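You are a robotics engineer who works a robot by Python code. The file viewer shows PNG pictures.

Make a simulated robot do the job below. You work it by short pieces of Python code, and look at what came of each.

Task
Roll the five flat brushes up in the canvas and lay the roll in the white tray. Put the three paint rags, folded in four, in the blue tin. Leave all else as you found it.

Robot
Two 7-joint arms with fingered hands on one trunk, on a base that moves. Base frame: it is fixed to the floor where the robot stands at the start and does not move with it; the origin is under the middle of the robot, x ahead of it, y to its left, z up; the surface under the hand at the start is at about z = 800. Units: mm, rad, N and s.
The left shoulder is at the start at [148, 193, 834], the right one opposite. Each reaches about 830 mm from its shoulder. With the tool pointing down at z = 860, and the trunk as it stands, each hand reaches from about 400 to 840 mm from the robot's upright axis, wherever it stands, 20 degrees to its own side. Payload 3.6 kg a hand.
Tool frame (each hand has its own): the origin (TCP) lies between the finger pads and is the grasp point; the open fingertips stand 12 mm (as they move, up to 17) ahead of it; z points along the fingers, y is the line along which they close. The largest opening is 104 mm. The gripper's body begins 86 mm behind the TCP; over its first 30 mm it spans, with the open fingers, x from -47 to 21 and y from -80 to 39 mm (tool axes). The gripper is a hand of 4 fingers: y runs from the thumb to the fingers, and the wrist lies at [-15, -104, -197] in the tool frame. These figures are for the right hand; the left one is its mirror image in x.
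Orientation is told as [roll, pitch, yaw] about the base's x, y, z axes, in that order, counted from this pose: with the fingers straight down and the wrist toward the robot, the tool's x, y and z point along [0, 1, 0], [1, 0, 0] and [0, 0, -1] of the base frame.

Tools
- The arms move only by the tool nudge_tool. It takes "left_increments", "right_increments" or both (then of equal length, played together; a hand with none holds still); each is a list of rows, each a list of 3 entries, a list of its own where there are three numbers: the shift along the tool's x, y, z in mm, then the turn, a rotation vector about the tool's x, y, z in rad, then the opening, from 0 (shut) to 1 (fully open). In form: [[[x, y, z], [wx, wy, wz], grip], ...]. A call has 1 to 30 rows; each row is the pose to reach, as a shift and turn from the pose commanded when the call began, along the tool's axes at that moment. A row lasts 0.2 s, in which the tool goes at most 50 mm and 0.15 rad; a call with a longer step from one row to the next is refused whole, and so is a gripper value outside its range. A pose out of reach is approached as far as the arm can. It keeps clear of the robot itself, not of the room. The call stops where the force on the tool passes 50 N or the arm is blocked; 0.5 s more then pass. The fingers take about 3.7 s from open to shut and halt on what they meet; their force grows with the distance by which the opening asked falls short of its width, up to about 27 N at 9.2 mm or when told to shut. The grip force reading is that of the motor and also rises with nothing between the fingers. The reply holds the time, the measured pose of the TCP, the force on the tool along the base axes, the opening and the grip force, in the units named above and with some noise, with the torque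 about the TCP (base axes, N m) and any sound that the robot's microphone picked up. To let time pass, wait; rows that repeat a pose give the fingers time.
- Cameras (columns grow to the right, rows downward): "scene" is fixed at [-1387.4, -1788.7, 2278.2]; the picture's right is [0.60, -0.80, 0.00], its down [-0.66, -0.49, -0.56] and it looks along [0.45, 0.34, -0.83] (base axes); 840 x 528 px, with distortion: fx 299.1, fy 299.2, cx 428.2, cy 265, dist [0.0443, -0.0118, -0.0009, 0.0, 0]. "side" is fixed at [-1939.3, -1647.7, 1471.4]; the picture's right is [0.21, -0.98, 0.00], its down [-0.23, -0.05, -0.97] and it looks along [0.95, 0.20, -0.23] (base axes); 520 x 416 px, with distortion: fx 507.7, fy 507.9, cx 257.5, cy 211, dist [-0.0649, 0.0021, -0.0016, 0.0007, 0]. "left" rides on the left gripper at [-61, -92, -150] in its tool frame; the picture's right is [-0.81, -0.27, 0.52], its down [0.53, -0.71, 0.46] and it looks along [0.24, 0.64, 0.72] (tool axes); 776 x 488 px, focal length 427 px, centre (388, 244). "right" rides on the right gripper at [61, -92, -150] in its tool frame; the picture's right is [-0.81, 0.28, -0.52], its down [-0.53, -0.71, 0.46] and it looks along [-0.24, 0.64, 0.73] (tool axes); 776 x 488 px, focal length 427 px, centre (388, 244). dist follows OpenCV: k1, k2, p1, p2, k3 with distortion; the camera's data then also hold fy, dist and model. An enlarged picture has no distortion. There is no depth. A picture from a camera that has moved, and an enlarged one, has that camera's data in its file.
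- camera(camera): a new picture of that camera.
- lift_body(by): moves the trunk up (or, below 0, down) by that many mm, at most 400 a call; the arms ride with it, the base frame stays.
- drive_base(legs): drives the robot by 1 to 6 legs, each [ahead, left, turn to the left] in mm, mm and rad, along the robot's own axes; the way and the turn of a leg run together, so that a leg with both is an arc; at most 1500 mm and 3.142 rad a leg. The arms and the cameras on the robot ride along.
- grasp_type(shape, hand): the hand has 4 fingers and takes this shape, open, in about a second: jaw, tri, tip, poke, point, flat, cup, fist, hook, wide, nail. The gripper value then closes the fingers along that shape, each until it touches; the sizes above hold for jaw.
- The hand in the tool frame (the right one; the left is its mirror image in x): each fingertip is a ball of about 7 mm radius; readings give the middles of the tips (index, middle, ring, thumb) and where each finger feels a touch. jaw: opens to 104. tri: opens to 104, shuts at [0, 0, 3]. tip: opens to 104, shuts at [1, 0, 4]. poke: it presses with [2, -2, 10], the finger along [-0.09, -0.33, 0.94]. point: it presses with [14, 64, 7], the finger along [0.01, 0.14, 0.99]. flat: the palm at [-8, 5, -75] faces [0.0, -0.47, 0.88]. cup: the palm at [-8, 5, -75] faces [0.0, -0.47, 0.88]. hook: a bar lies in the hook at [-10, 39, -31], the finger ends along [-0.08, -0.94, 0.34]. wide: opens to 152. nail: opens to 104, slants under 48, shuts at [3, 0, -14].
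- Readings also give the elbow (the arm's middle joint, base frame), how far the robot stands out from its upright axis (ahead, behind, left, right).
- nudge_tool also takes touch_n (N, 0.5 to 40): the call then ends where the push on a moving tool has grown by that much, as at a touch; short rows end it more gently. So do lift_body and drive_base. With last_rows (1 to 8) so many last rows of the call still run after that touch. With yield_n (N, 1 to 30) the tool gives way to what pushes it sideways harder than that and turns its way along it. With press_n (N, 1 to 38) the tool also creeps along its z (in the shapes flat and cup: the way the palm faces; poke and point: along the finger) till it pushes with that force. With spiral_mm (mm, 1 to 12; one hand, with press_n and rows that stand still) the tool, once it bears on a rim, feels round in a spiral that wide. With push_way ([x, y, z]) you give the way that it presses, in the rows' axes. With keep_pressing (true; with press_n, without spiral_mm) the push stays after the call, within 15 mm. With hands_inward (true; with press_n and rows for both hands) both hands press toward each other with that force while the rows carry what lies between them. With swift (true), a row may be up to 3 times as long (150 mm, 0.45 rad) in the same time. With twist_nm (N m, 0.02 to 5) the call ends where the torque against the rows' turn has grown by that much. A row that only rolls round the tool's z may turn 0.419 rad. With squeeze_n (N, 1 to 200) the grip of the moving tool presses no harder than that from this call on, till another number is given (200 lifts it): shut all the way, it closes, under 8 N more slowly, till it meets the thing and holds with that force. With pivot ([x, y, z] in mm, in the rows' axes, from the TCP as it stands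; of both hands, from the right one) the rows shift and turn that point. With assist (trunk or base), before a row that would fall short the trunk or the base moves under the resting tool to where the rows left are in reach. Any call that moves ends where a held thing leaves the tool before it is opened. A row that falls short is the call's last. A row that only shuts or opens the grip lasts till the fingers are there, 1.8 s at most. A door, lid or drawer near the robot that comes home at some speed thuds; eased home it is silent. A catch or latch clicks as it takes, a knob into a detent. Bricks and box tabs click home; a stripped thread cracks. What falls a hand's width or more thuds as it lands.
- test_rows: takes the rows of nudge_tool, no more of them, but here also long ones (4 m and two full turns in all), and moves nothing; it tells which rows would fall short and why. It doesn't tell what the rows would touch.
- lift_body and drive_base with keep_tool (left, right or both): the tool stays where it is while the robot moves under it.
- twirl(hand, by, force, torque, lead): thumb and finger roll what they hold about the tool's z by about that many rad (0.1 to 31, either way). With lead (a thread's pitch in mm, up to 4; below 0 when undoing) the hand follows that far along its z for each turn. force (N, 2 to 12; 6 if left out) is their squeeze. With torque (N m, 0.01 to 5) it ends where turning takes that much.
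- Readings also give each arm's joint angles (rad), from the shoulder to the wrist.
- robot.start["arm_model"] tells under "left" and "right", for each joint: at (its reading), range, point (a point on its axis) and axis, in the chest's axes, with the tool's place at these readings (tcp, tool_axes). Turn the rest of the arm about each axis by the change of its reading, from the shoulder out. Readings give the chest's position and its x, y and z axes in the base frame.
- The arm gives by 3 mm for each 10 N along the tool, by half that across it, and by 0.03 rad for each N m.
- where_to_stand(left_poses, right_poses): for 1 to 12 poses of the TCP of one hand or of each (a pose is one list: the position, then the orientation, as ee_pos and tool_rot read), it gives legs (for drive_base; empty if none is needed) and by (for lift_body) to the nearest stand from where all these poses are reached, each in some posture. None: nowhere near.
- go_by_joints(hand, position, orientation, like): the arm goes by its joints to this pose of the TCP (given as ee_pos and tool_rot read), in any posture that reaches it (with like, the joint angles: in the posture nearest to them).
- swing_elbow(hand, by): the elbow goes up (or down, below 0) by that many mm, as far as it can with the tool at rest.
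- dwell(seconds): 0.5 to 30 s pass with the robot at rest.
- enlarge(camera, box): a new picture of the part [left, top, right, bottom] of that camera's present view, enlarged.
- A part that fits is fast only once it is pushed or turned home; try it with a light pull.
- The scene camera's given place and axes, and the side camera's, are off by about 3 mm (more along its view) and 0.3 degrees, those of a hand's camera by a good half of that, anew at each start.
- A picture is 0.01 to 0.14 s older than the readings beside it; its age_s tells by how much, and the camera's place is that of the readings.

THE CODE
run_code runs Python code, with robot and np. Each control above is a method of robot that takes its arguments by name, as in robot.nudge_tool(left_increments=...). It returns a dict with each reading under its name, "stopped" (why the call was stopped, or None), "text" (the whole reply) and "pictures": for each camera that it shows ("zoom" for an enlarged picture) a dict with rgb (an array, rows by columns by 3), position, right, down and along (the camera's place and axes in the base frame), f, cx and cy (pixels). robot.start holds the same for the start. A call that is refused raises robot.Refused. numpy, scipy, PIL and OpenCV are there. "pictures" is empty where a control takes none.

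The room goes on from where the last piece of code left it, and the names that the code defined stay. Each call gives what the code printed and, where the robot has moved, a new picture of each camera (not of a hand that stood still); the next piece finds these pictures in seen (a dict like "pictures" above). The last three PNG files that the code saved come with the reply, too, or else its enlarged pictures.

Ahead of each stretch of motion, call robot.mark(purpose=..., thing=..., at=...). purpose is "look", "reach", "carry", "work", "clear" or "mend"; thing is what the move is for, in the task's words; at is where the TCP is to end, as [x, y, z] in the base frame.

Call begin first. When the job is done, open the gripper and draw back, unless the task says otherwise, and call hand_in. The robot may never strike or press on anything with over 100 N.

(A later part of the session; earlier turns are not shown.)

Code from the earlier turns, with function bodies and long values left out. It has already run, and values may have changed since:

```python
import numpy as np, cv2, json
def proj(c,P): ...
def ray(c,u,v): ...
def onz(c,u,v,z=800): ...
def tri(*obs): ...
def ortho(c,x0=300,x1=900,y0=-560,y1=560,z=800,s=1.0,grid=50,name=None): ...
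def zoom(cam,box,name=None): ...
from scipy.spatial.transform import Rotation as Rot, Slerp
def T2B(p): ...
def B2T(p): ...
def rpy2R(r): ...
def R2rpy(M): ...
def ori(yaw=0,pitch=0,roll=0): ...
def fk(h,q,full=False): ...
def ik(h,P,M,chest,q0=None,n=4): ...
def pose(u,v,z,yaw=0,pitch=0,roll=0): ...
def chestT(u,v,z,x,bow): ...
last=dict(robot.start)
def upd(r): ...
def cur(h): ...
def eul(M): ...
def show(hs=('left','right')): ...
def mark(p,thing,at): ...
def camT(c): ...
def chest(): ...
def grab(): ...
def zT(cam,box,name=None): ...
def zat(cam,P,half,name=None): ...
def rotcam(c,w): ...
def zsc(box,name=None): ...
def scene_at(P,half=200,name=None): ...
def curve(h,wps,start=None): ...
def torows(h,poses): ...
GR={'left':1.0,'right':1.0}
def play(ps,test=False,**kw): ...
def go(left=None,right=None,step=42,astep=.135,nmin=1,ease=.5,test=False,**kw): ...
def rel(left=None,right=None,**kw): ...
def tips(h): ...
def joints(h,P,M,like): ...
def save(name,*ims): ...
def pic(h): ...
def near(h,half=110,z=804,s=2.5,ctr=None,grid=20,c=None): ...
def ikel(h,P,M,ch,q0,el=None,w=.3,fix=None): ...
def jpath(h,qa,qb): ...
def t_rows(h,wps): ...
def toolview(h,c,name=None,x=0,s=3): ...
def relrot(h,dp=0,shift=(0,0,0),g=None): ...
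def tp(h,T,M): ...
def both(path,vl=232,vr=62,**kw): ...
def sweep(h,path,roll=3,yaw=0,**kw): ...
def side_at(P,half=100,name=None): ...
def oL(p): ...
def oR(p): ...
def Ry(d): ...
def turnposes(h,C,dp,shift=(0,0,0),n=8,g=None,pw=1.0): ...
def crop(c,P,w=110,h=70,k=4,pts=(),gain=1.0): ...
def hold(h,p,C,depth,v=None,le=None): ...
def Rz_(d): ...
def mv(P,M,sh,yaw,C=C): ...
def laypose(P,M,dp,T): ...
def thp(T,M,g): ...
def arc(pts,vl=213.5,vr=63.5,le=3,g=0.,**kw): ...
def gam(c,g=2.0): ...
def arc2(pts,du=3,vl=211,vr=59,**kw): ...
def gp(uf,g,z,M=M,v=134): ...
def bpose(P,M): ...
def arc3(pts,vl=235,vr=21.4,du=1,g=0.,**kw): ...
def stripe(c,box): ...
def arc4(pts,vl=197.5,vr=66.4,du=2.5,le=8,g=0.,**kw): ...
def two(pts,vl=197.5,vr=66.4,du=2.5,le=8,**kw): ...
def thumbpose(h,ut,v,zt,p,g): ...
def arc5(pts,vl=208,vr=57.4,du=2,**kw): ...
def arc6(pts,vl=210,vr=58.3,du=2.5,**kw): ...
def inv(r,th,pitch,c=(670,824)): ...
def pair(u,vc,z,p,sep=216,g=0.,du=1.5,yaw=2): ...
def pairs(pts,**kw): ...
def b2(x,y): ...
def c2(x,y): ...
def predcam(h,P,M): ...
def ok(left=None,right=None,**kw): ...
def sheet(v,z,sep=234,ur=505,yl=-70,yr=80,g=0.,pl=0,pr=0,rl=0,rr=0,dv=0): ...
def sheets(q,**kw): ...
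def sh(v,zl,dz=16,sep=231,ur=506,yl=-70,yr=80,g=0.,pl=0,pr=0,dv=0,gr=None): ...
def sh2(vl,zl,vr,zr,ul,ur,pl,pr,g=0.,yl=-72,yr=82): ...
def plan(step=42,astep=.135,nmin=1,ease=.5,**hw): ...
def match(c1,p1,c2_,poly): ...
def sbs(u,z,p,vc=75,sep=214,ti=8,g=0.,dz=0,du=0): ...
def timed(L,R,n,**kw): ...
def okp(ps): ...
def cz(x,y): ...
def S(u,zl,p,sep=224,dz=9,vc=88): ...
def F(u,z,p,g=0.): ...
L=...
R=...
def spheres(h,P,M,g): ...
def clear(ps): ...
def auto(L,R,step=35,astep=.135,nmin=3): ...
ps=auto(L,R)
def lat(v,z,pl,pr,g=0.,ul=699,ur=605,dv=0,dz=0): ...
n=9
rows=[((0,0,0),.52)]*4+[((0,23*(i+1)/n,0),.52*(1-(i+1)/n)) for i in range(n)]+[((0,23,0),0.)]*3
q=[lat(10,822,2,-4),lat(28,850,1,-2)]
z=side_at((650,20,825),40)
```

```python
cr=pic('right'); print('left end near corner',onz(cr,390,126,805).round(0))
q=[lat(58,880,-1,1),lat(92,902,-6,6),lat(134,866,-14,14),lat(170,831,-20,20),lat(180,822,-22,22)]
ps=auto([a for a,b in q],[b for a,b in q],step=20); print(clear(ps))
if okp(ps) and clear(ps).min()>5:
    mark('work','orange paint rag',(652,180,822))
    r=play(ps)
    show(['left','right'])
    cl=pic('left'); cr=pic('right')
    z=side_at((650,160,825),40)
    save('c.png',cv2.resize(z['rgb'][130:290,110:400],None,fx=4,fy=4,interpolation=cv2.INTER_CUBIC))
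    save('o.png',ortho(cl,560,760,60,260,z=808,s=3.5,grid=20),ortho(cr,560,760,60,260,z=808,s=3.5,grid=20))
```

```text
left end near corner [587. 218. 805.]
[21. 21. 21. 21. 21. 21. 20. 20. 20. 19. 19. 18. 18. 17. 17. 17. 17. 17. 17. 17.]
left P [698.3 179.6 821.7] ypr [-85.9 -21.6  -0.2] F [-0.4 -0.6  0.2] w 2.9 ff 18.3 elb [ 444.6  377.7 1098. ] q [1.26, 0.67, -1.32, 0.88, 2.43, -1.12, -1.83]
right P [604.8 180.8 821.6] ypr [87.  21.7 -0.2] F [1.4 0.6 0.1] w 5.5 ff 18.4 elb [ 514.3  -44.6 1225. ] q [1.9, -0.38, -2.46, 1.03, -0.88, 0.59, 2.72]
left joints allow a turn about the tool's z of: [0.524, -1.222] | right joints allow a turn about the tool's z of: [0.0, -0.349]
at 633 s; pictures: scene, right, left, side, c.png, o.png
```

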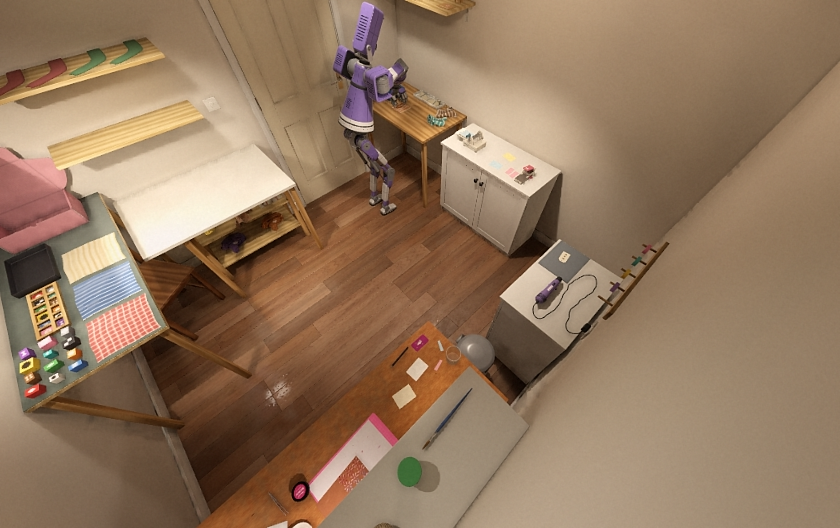

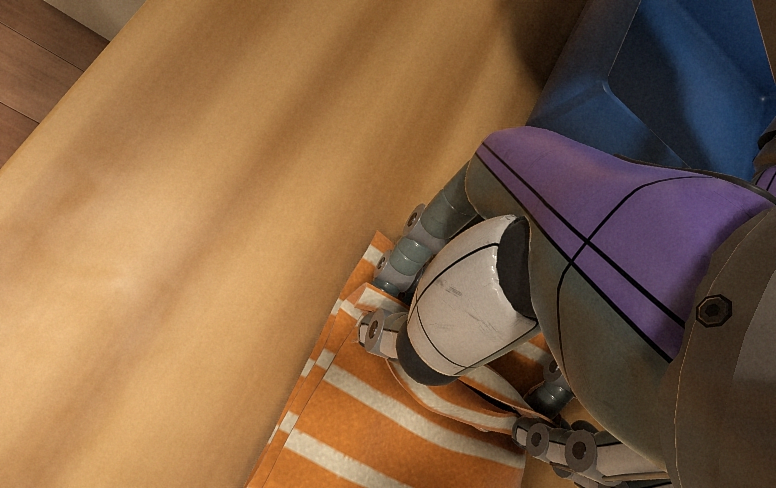

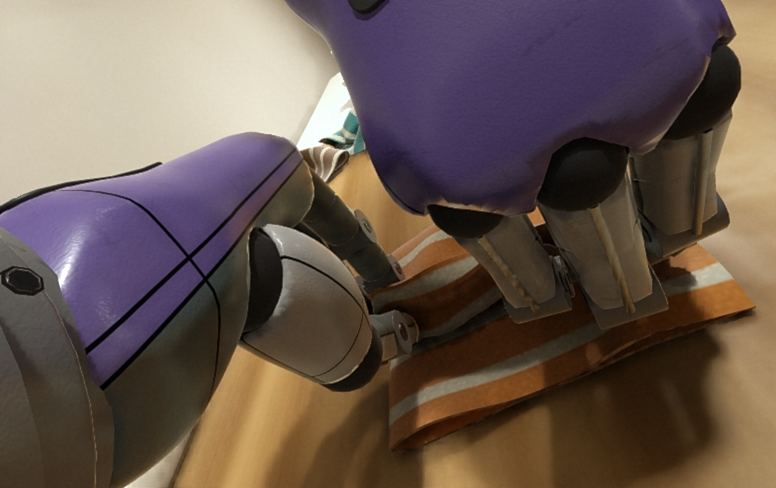

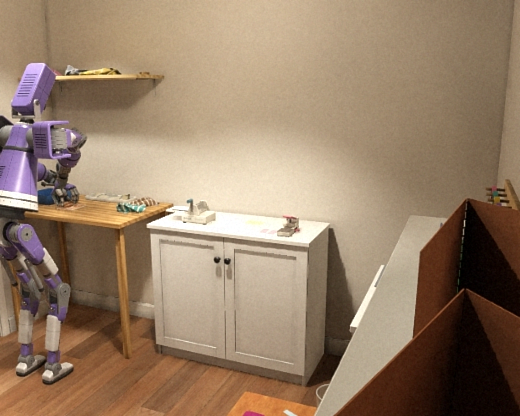

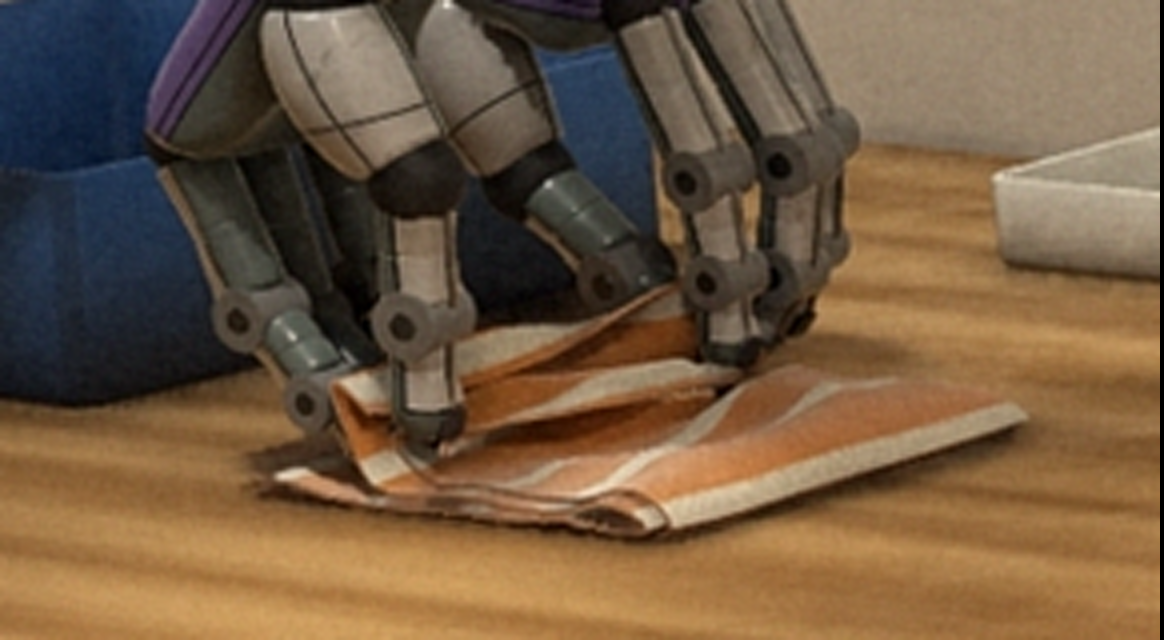

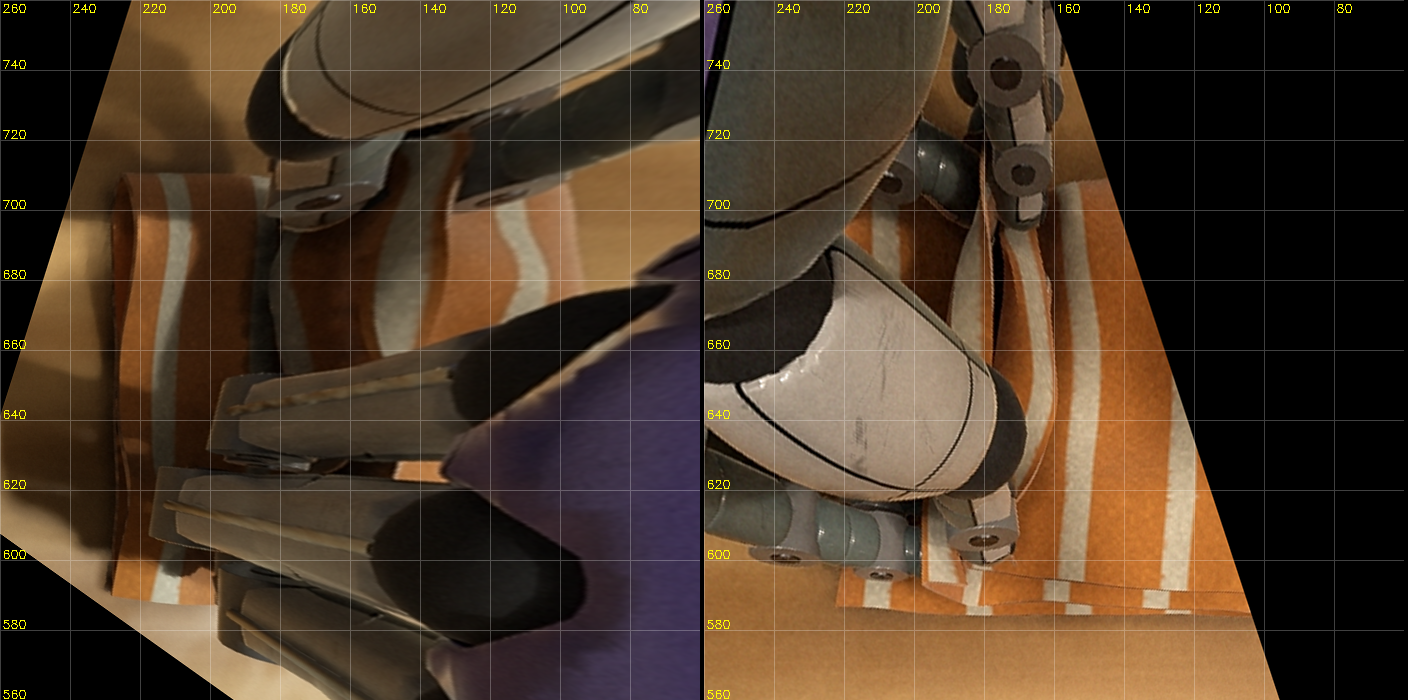

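```python
def rows_ok(left=None,right=None):
    a={}
    for h,rows in (('left',left),('right',right)):
        if rows:
            M=cur(h)[1]; a[h+'_increments']=[[[float(x) for x in M.T@np.array(d,float)],[0,0,0],float(g)] for d,g in rows]
    t=robot.test_rows(**a)['text']; g='every row is in reach' in t
    if not g: print(t.split('\n')[0])
    return g
rows=[((0,3,1),0.08),((0,6,3),0.16),((0,16,4),0.16),((0,28,7),0.16),((0,38,14),0.16),((0,42,32),0.16)]
if rows_ok(rows,rows):
    mark('clear','orange paint rag',(652,220,854))
    r=rel(left=rows,right=rows)
    show(['left','right'])
    cl=pic('left'); cr=pic('right')
    z=side_at((650,160,825),40)
    save('c.png',cv2.resize(z['rgb'][130:290,110:400],None,fx=4,fy=4,interpolation=cv2.INTER_CUBIC))
    save('o.png',ortho(cl,560,760,60,260,z=808,s=3.5,grid=20),ortho(cr,560,760,60,260,z=808,s=3.5,grid=20))
```

```text
left P [697.6 222.3 852.9] ypr [-86.  -21.9   0.1] F [ 0.4 -0.6 -0.5] w 17.2 ff 0.1 elb [ 436.   402.6 1115. ] q [1.3, 0.76, -1.31, 0.92, 2.44, -1.2, -1.82]
right P [604.6 222.6 853. ] ypr [87.  21.7 -0.2] F [0.8 0.8 0.1] w 17.9 ff 0.1 elb [ 508.8  -36.5 1205. ] q [1.81, -0.39, -2.18, 0.9, -1.18, 0.82, 2.81]
left joints allow a turn about the tool's z of: [0.524, -1.047] | right joints allow a turn about the tool's z of: [0.0, -0.175]
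at 634 s; pictures: scene, right, left, side, c.png, o.png
```

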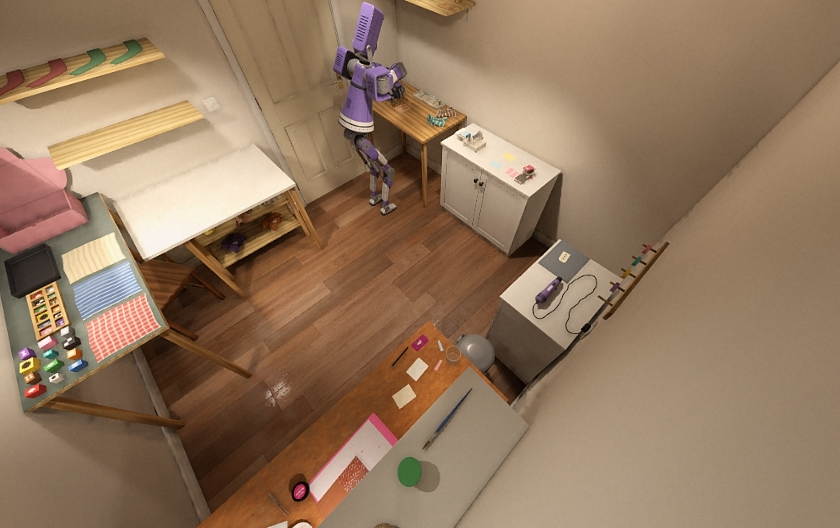

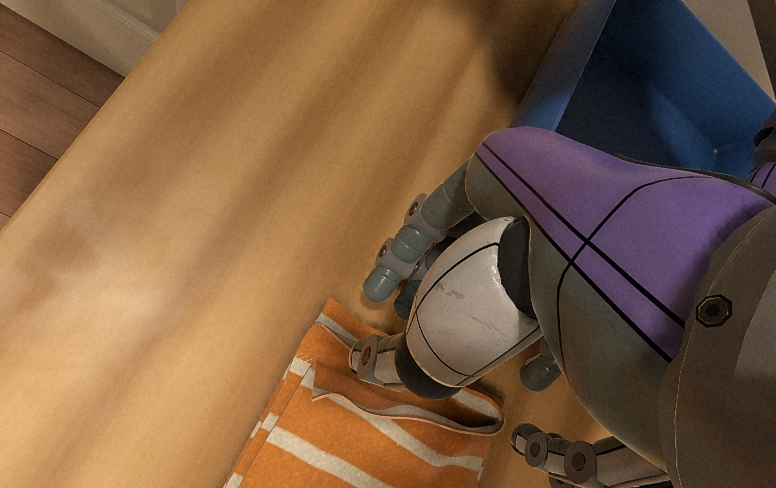

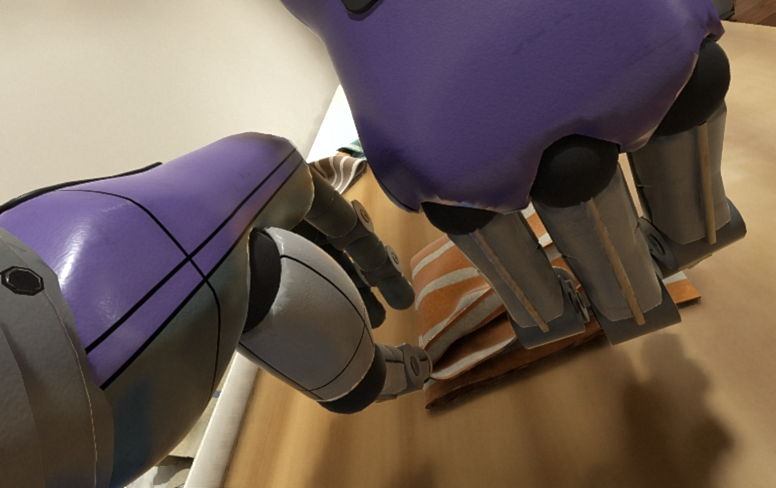

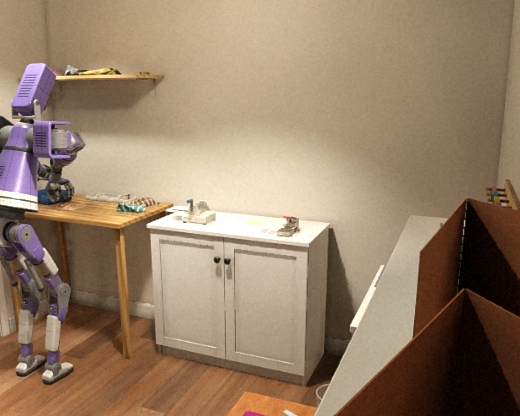

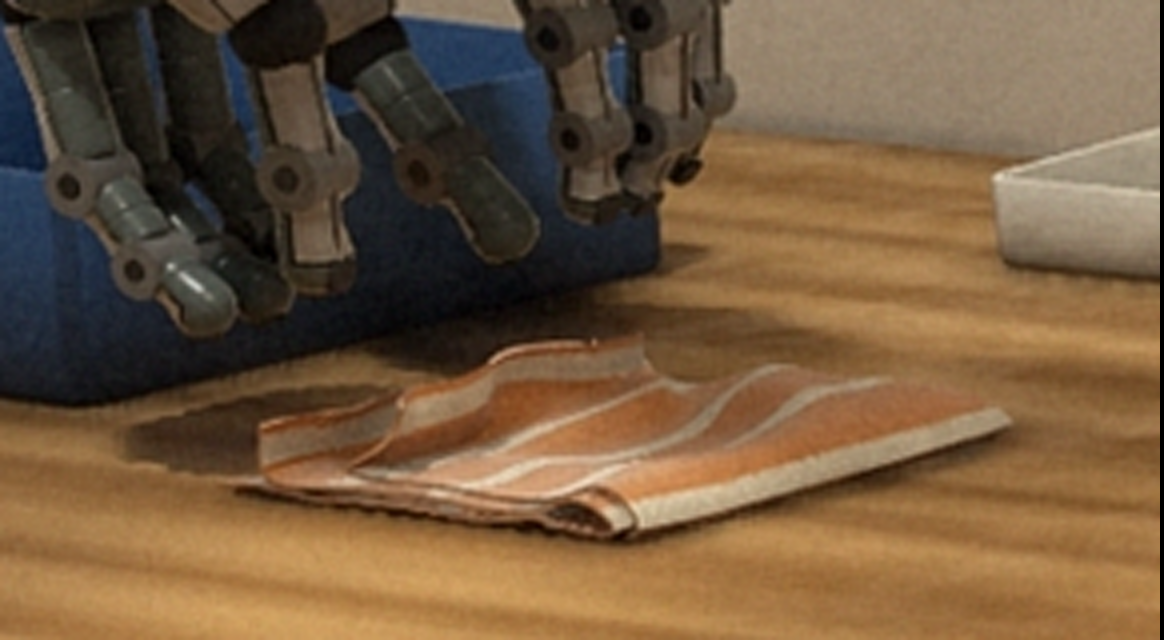

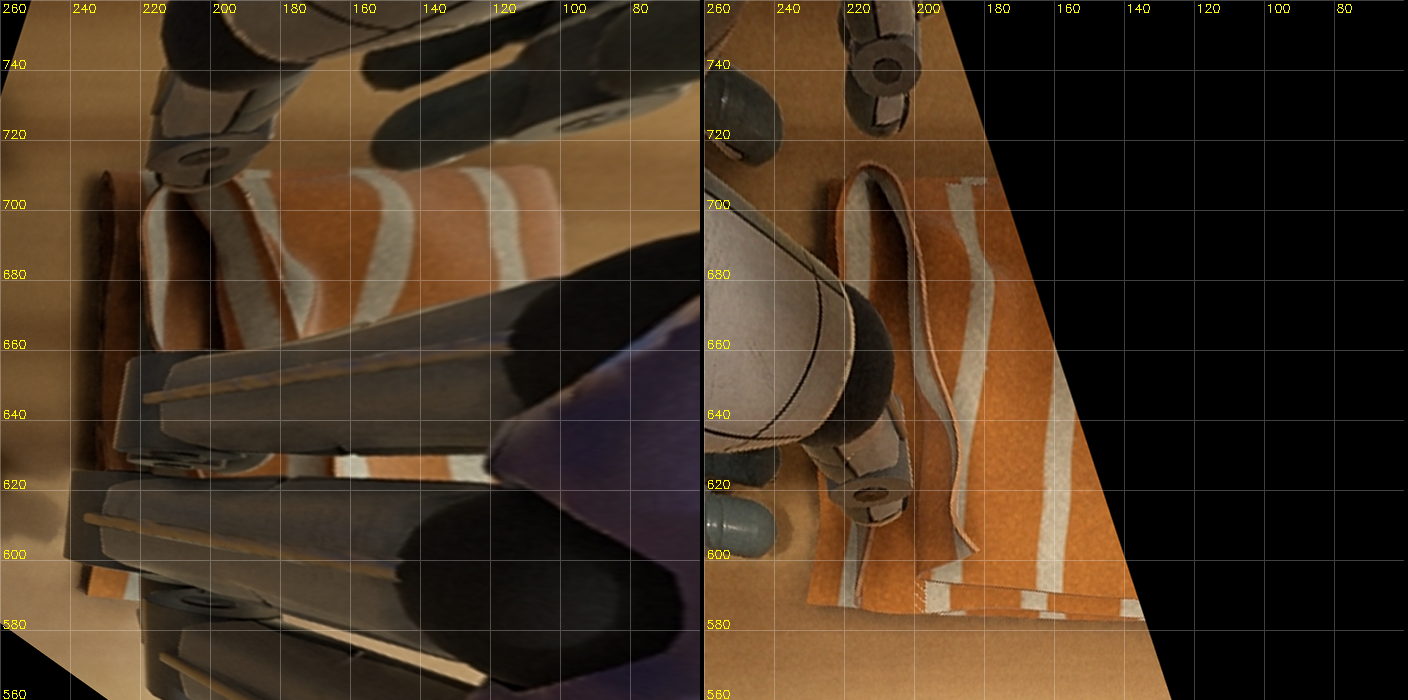

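```python
R=[(np.array([600,150,895.]),ori(72,0,0),0.2),(np.array([605,20,925.]),ori(42,-24,0),0.25),(np.array([630,-110,945.]),ori(20,-16,0),0.3),(np.array([670,-230,950.]),ori(5,12,0),0.3)]
L=[(np.array([698,222,858.]),ori(-86,-20,0),0.1),(np.array([680,205,860.]),ori(-86,-12,0),0.0),(np.array([635,175,850.]),ori(-86,-4,0),0.0),(np.array([614,168,826.]),ori(-86,0,0),0.0)]
ps=auto(L,R,step=38); print(clear(ps))
if okp(ps) and clear(ps).min()>5:
    mark('work','orange paint rag',(614,214,818))
    r=play(ps)
    r=go(left=[(np.array([612,190,823.]),ori(-86,0,0),0.),(np.array([610,214,819.]),ori(-86,0,0),0.)],step=10)
    r=rel(left=[((0,0,0),0.)]*5,press_n=3)
    show(['left','right'])
    r=go(left=[(np.array([618,212,845.]),ori(-86,0,0),0.1),(np.array([646,135,865.]),ori(-86,2,0),0.5)],step=25)
    cl=pic('left'); cr=pic('right')
    z=side_at((650,160,825),40)
    save('c.png',cv2.resize(z['rgb'][130:290,110:400],None,fx=4,fy=4,interpolation=cv2.INTER_CUBIC))
    cc=scene_at((680,250,820),200,'sc.png')
```

```text
[ 18.  21.  22.  26.  32.  33.  34.  39.  49.  66.  87. 104. 121. 138. 152. 166. 180. 195. 212. 230. 249. 266. 283. 299. 312. 321. 330. 339.]
right hand would fall short: row 8 (row 8: joint 3, 7 at its end (1 is at the shoulder); short by 12.0 mm and 0.07 rad; another posture of the arm reaches the last pose; with assist the robot looks for a place from which the rows are in reach)
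at 634 s; pictures: scene, side
```

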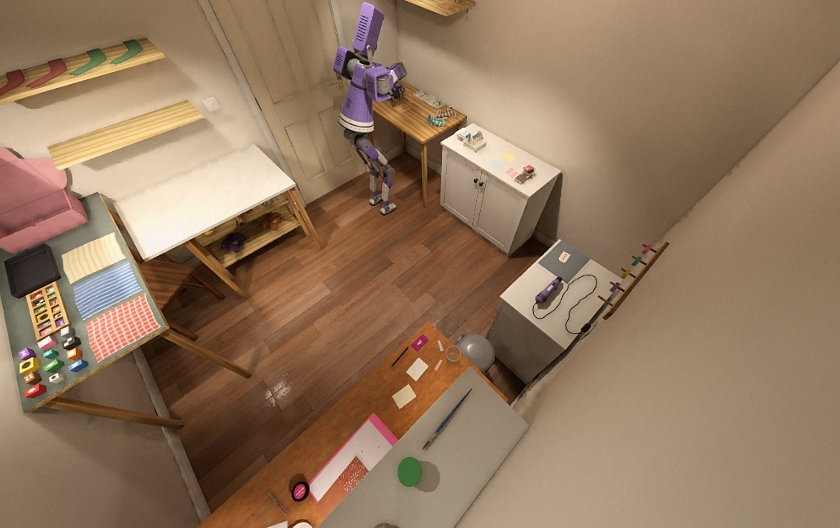

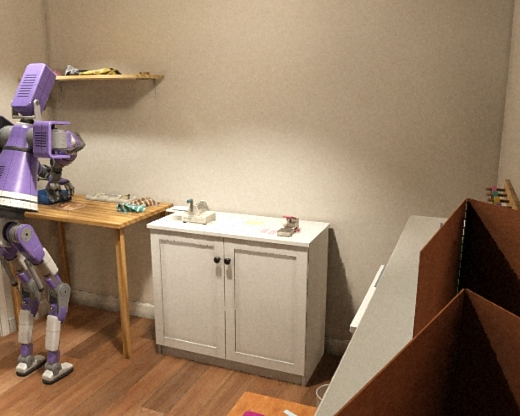

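```python
for R in ([(np.array([600,150,890.]),ori(84,-2,0),0.2),(np.array([605,20,920.]),ori(58,-28,0),0.25),(np.array([630,-100,945.]),ori(24,-20,0),0.3),(np.array([670,-210,950.]),ori(8,8,0),0.3)],
          [(np.array([600,130,890.]),ori(86,-6,0),0.2),(np.array([605,10,920.]),ori(66,-34,0),0.25),(np.array([630,-100,945.]),ori(28,-24,0),0.3),(np.array([670,-210,950.]),ori(8,8,0),0.3)]):
    ps=auto(L,R,step=38); g=okp(ps); print(g,clear(ps).min())
    if g: break
if g and clear(ps).min()>5:
    mark('work','orange paint rag',(610,214,818))
    r=play(ps)
    r=go(left=[(np.array([612,190,823.]),ori(-86,0,0),0.),(np.array([610,214,819.]),ori(-86,0,0),0.)],step=10)
    r=rel(left=[((0,0,0),0.)]*5,press_n=3)
    show(['left','right'])
    mark('reach','orange paint rag',(646,135,865))
    r=go(left=[(np.array([618,212,845.]),ori(-86,0,0),0.1),(np.array([646,135,865.]),ori(-86,2,0),0.5)],step=25)
    cl=pic('left'); cr=pic('right')
    z=side_at((650,160,825),40)
    save('c.png',cv2.resize(z['rgb'][130:290,110:400],None,fx=4,fy=4,interpolation=cv2.INTER_CUBIC))
    cc=scene_at((680,250,820),200,'sc.png')
```

```text
True 19.0
left P [610.2 213.9 815.8] ypr [-85.8  -0.1  -0.3] F [0.  0.  3.1] w 0.0 ff 18.1 elb [ 399.9  449.9 1150. ] q [1.37, 0.98, -1.59, 1.55, 1.96, -0.78, -1.28]
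right P [ 668.3 -209.7  953.2] ypr [ 7.6  8.1 -0.3] F [ 0.1 -0.4 -0.1] w 30.4 ff 0.0 elb [ 415.2 -432.7 1271. ] q [2.1, 1.03, -2.1, 1.98, 1.04, -0.89, 1.05]
left_mean force: [0.3, -0.28, 1.45] | right_mean force: [-0.06, -0.31, 0.17] | left joints allow a turn about the tool's z of: [2.443, -0.349]
at 646 s; pictures: scene, right, left, side, c.png, sc.png
```

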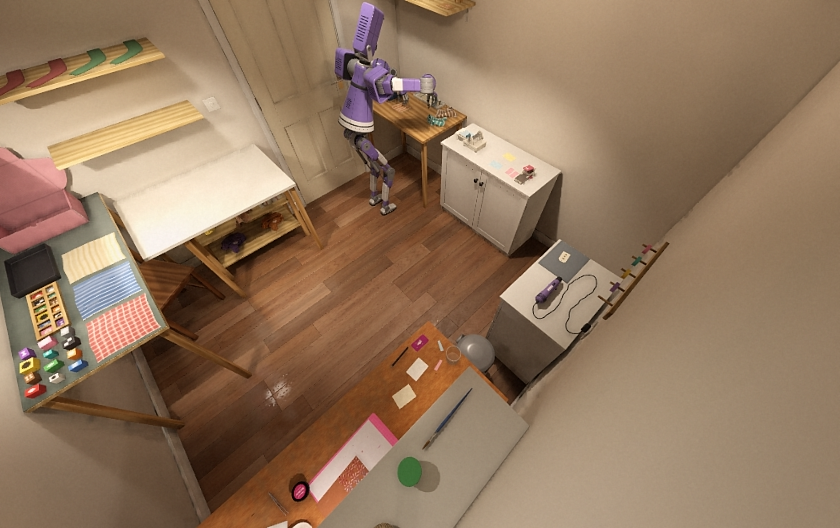

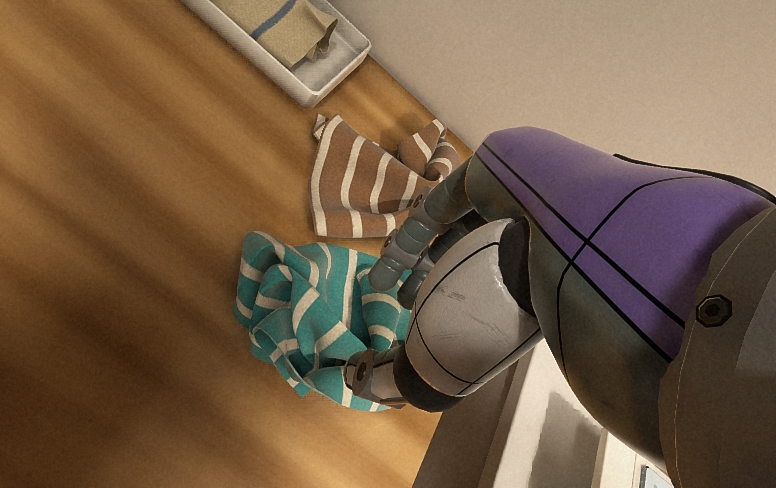

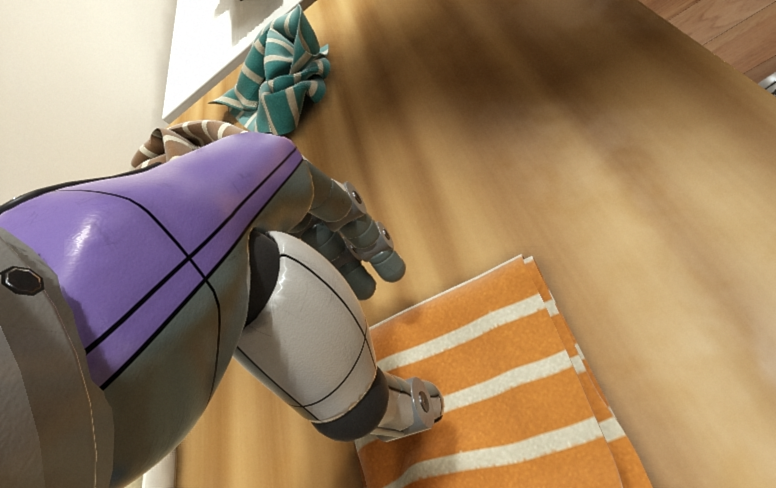

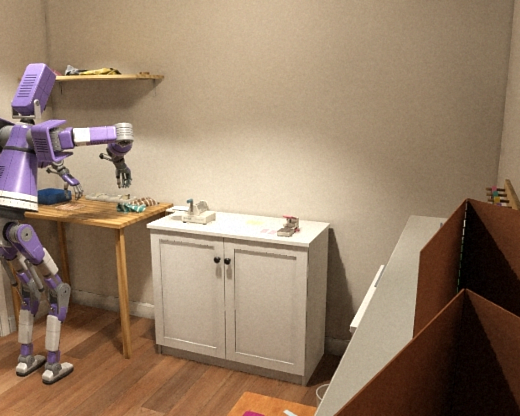

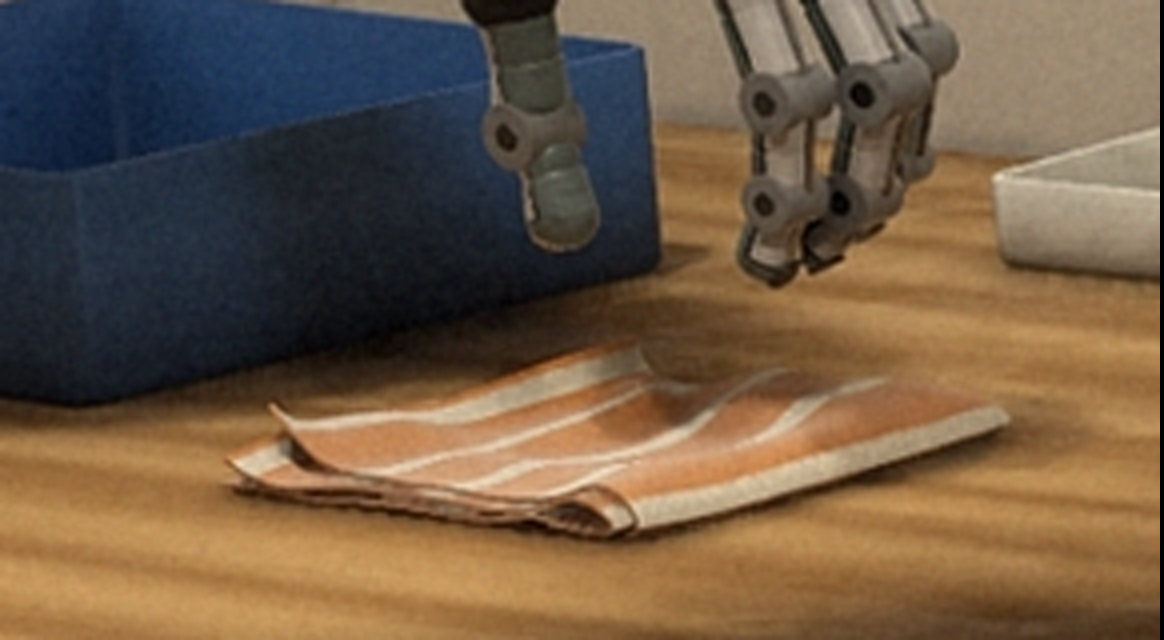

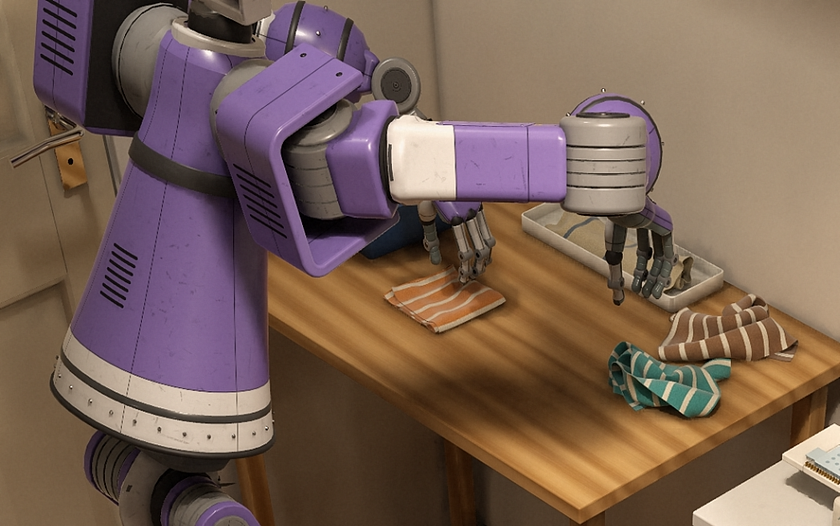

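```python
print('fold',onz(cl,520,254,811).round(0),onz(cl,370,326,811).round(0))
zt=side_at((735,402,840),60)
save('c.png',cv2.resize(zt['rgb'][120:300,110:420],None,fx=4,fy=4,interpolation=cv2.INTER_CUBIC))
def c3(x,y): return (z,110+x/4,130+y/4)
b1=onz(*c3(75,405),801); b2=onz(*c3(660,268),801); print(b1.round(0),b2.round(0))
```

```text
fold [587. 104. 811.] [683. 100. 811.]
[652. 336. 801.] [833. 316. 801.]
at 646 s; pictures: c.png
```

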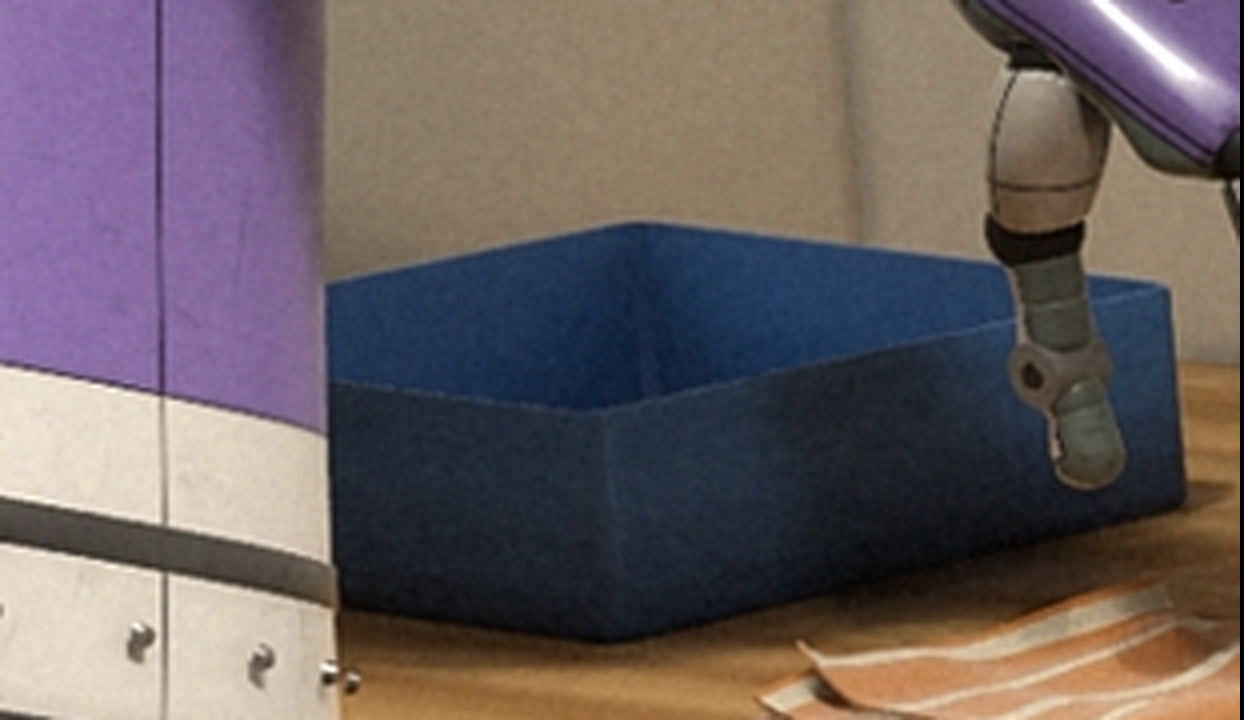

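```python
mark('reach','orange paint rag',(646,142,814))
r=go(left=[(np.array([646,122,836.]),ori(-89,5,0),0.45),(np.array([646,120,817.]),ori(-90,5,0),0.45)],step=14)
n=8
rows=[((0,0,0),.45)]*4+[((0,20*(i+1)/n,0),.45*(1-(i+1)/n)) for i in range(n)]+[((0,20,0),0.)]*3
r=rel(left=rows,press_n=5,squeeze_n=18)
show(['left']); print(last['left_fingertips'])
zl=zat('left',(640,140,815),70,'b.png')
z=side_at((650,160,825),40)
save('c.png',cv2.resize(z['rgb'][130:290,110:400],None,fx=4,fy=4,interpolation=cv2.INTER_CUBIC))
```

```text
left P [646.2 139.  814.4] ypr [-90.1   5.   -0.2] F [ 0.5 -2.   6.3] w 11.8 ff 18.4 elb [ 457.   393.2 1136. ] q [1.46, 0.73, -1.62, 1.45, 1.78, -0.84, -1.07]
left_mean force: [-0.23, -2.12, 6.13] | right_mean force: [-0.08, -0.25, 0.16] | left joints allow a turn about the tool's z of: [2.269, -3.491]
[[-5.4, 11.7, 3.1], [12.1, 12.2, 2.9], [28.2, 8.5, 0.0], [-2.3, -4.9, 0.1]]
at 651 s; pictures: scene, left, side, b.png, c.png
```

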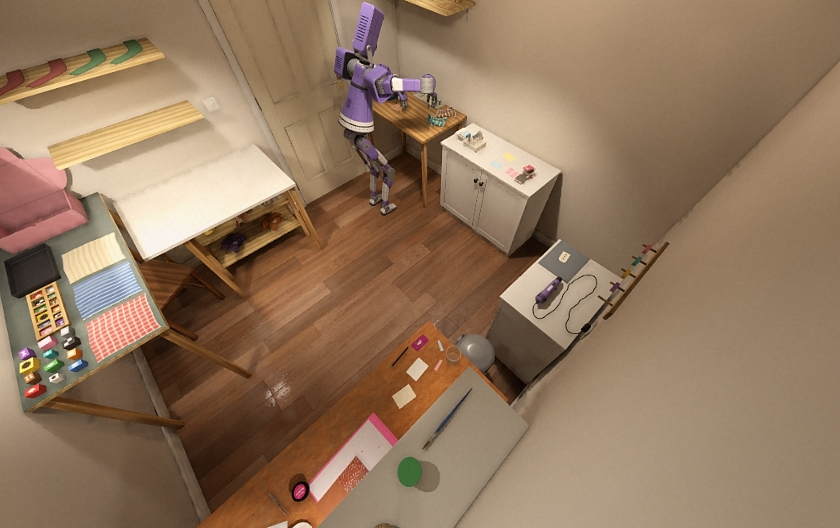

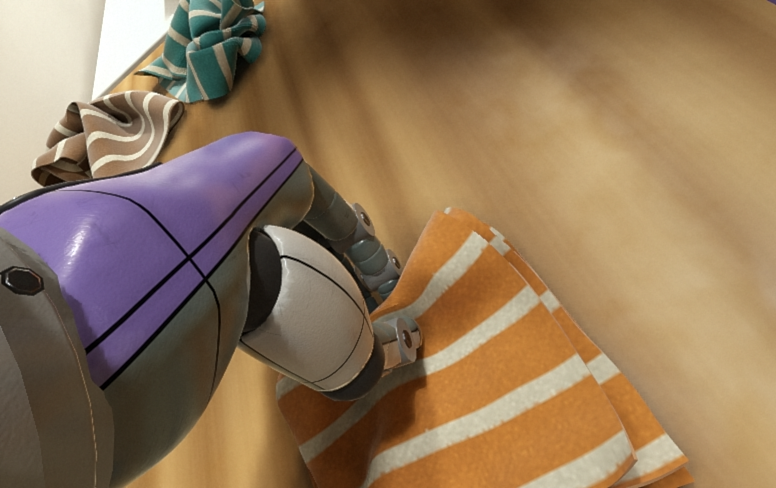

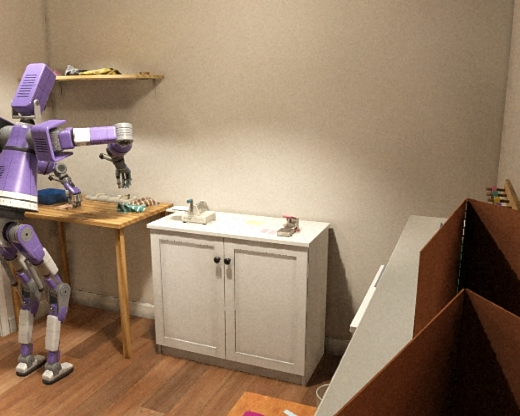

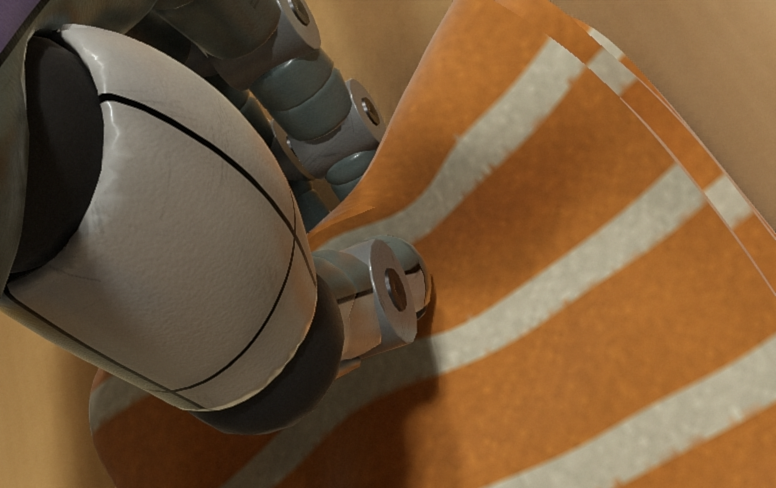

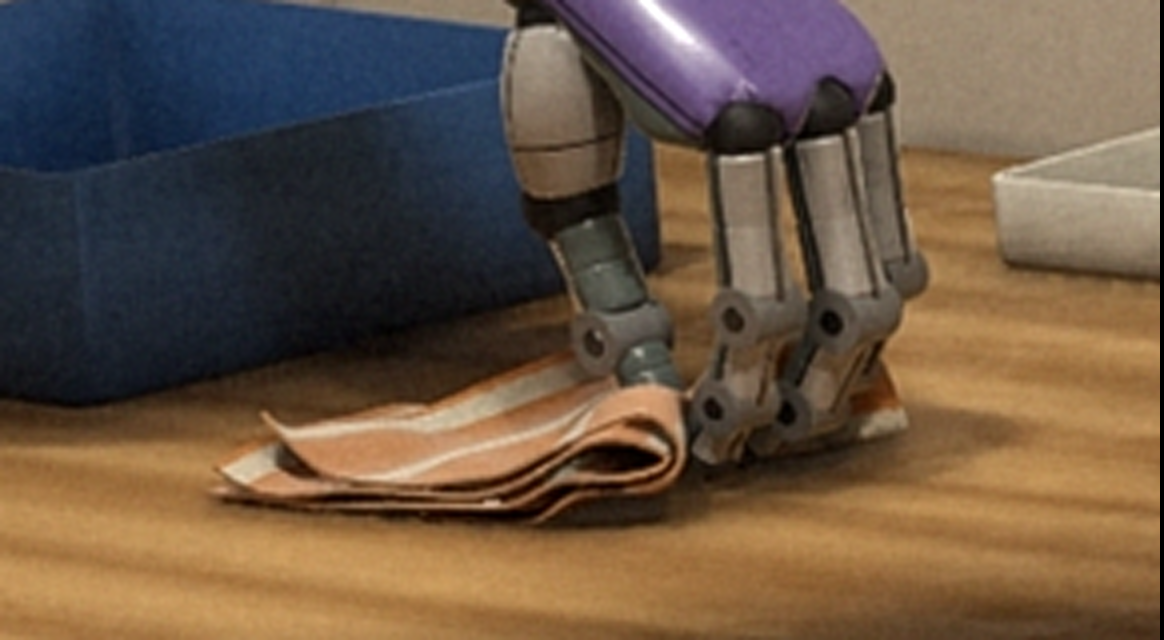

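```python
def c4(x,y): return (zt,110+x/4,120+y/4)
for h in (860,865,870): print(h,[onz(*c4(*p),h).round(0)[:2] for p in [(603,411),(1170,288),(640,222)]])
print(onz(*c4(612,640),801).round(0),onz(*c4(1186,505),801).round(0))
L=[(np.array([646,150,845.]),ori(-90,8,0),0.),(np.array([650,185,925.]),ori(-80,8,0),0.),(np.array([680,270,985.]),ori(-40,6,0),0.),(np.array([715,370,992.]),ori(-5,5,0),0.)]
if ok(left=L,step=24):
    mark('carry','orange paint rag',(715,370,992))
    r=go(left=L,step=24,astep=.11)
    show(['left'])
    cl=pic('left')
    z=side_at((715,370,900),110,'sd.png')
    save('o.png',ortho(cl,600,880,280,540,z=865,s=2.8,grid=20))
```

```text
860 [array([652., 329.]), array([829., 311.]), array([848., 508.])]
865 [array([634., 310.]), array([809., 292.]), array([828., 488.])]
870 [array([615., 291.]), array([789., 273.]), array([808., 468.])]
[654. 335. 801.] [833. 316. 801.]
left P [714.3 370.8 990. ] ypr [-5.   4.9  0.6] F [ 0.4 -0.3 -0.3] w 5.7 ff 17.9 elb [ 359.7  492.3 1231. ] q [1.78, 1.24, -1.57, 1.7, 1.26, -0.94, 0.46]
left joints allow a turn about the tool's z of: [1.745, -2.793]
at 656 s; pictures: scene, left, side, sd.png, o.png
```

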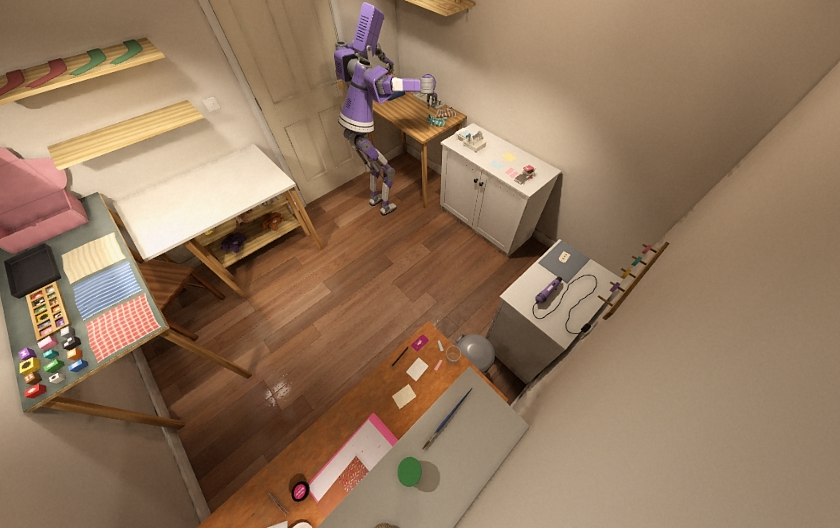

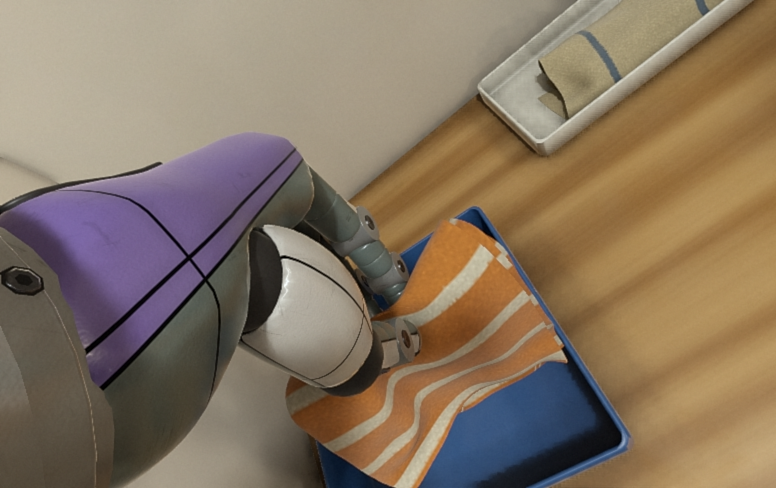

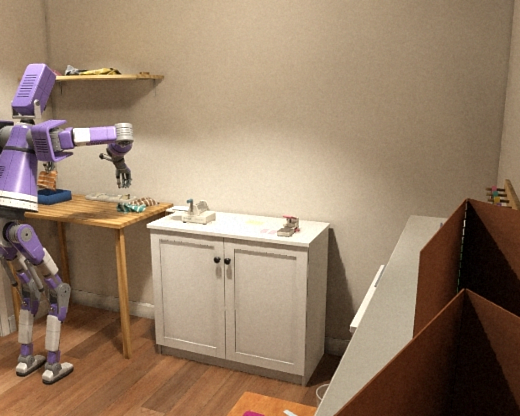

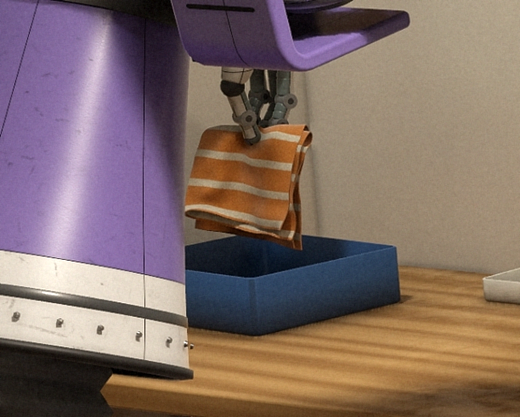

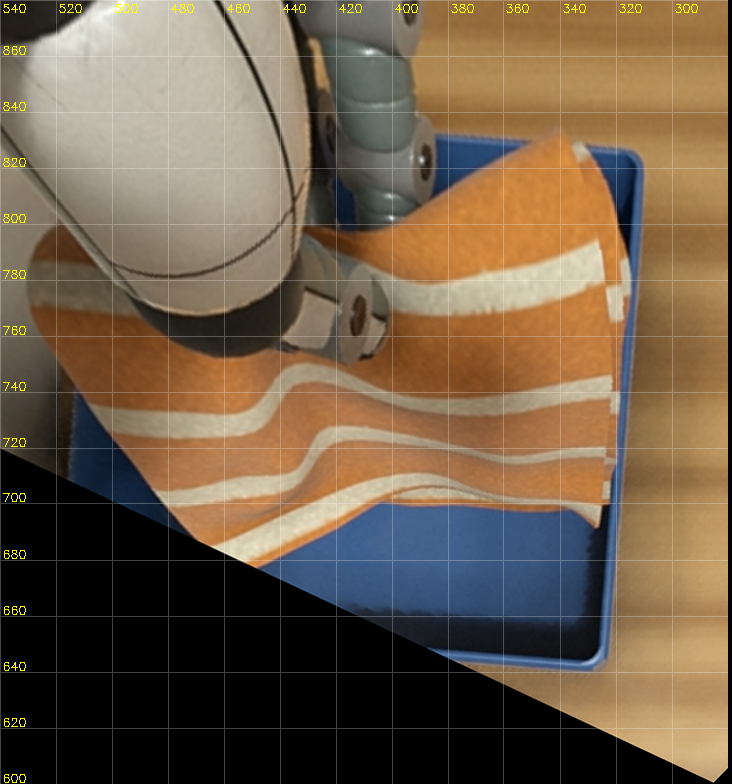

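```python
L=[(np.array([706,405,965.]),ori(-2,8,0),0.),(np.array([702,413,922.]),ori(-2,8,0),0.),(np.array([730,412,880.]),ori(-2,5,0),0.),(np.array([760,410,845.]),ori(-2,-1,0),0.),(np.array([773,409,823.]),ori(-2,-6,0),0.)]
if ok(left=L,step=16):
    mark('carry','orange paint rag',(773,409,823))
    r=go(left=L,step=16,astep=.1)
    show(['left'])
    cl=pic('left')
    z=side_at((742,413,860),110,'sd.png')
    save('o.png',ortho(cl,600,880,280,540,z=810,s=2.8,grid=20))
```

```text
left P [771.8 408.1 823.3] ypr [-2.1 -5.8 -0.2] F [ 0.2 -0.1  0.9] w 5.6 ff 17.8 elb [ 402.2  454.3 1158. ] q [1.44, 1.0, -1.65, 1.19, 1.1, -0.32, 0.52]
left joints allow a turn about the tool's z of: [0.0, 0.0]
at 661 s; pictures: scene, left, side, sd.png, o.png
```

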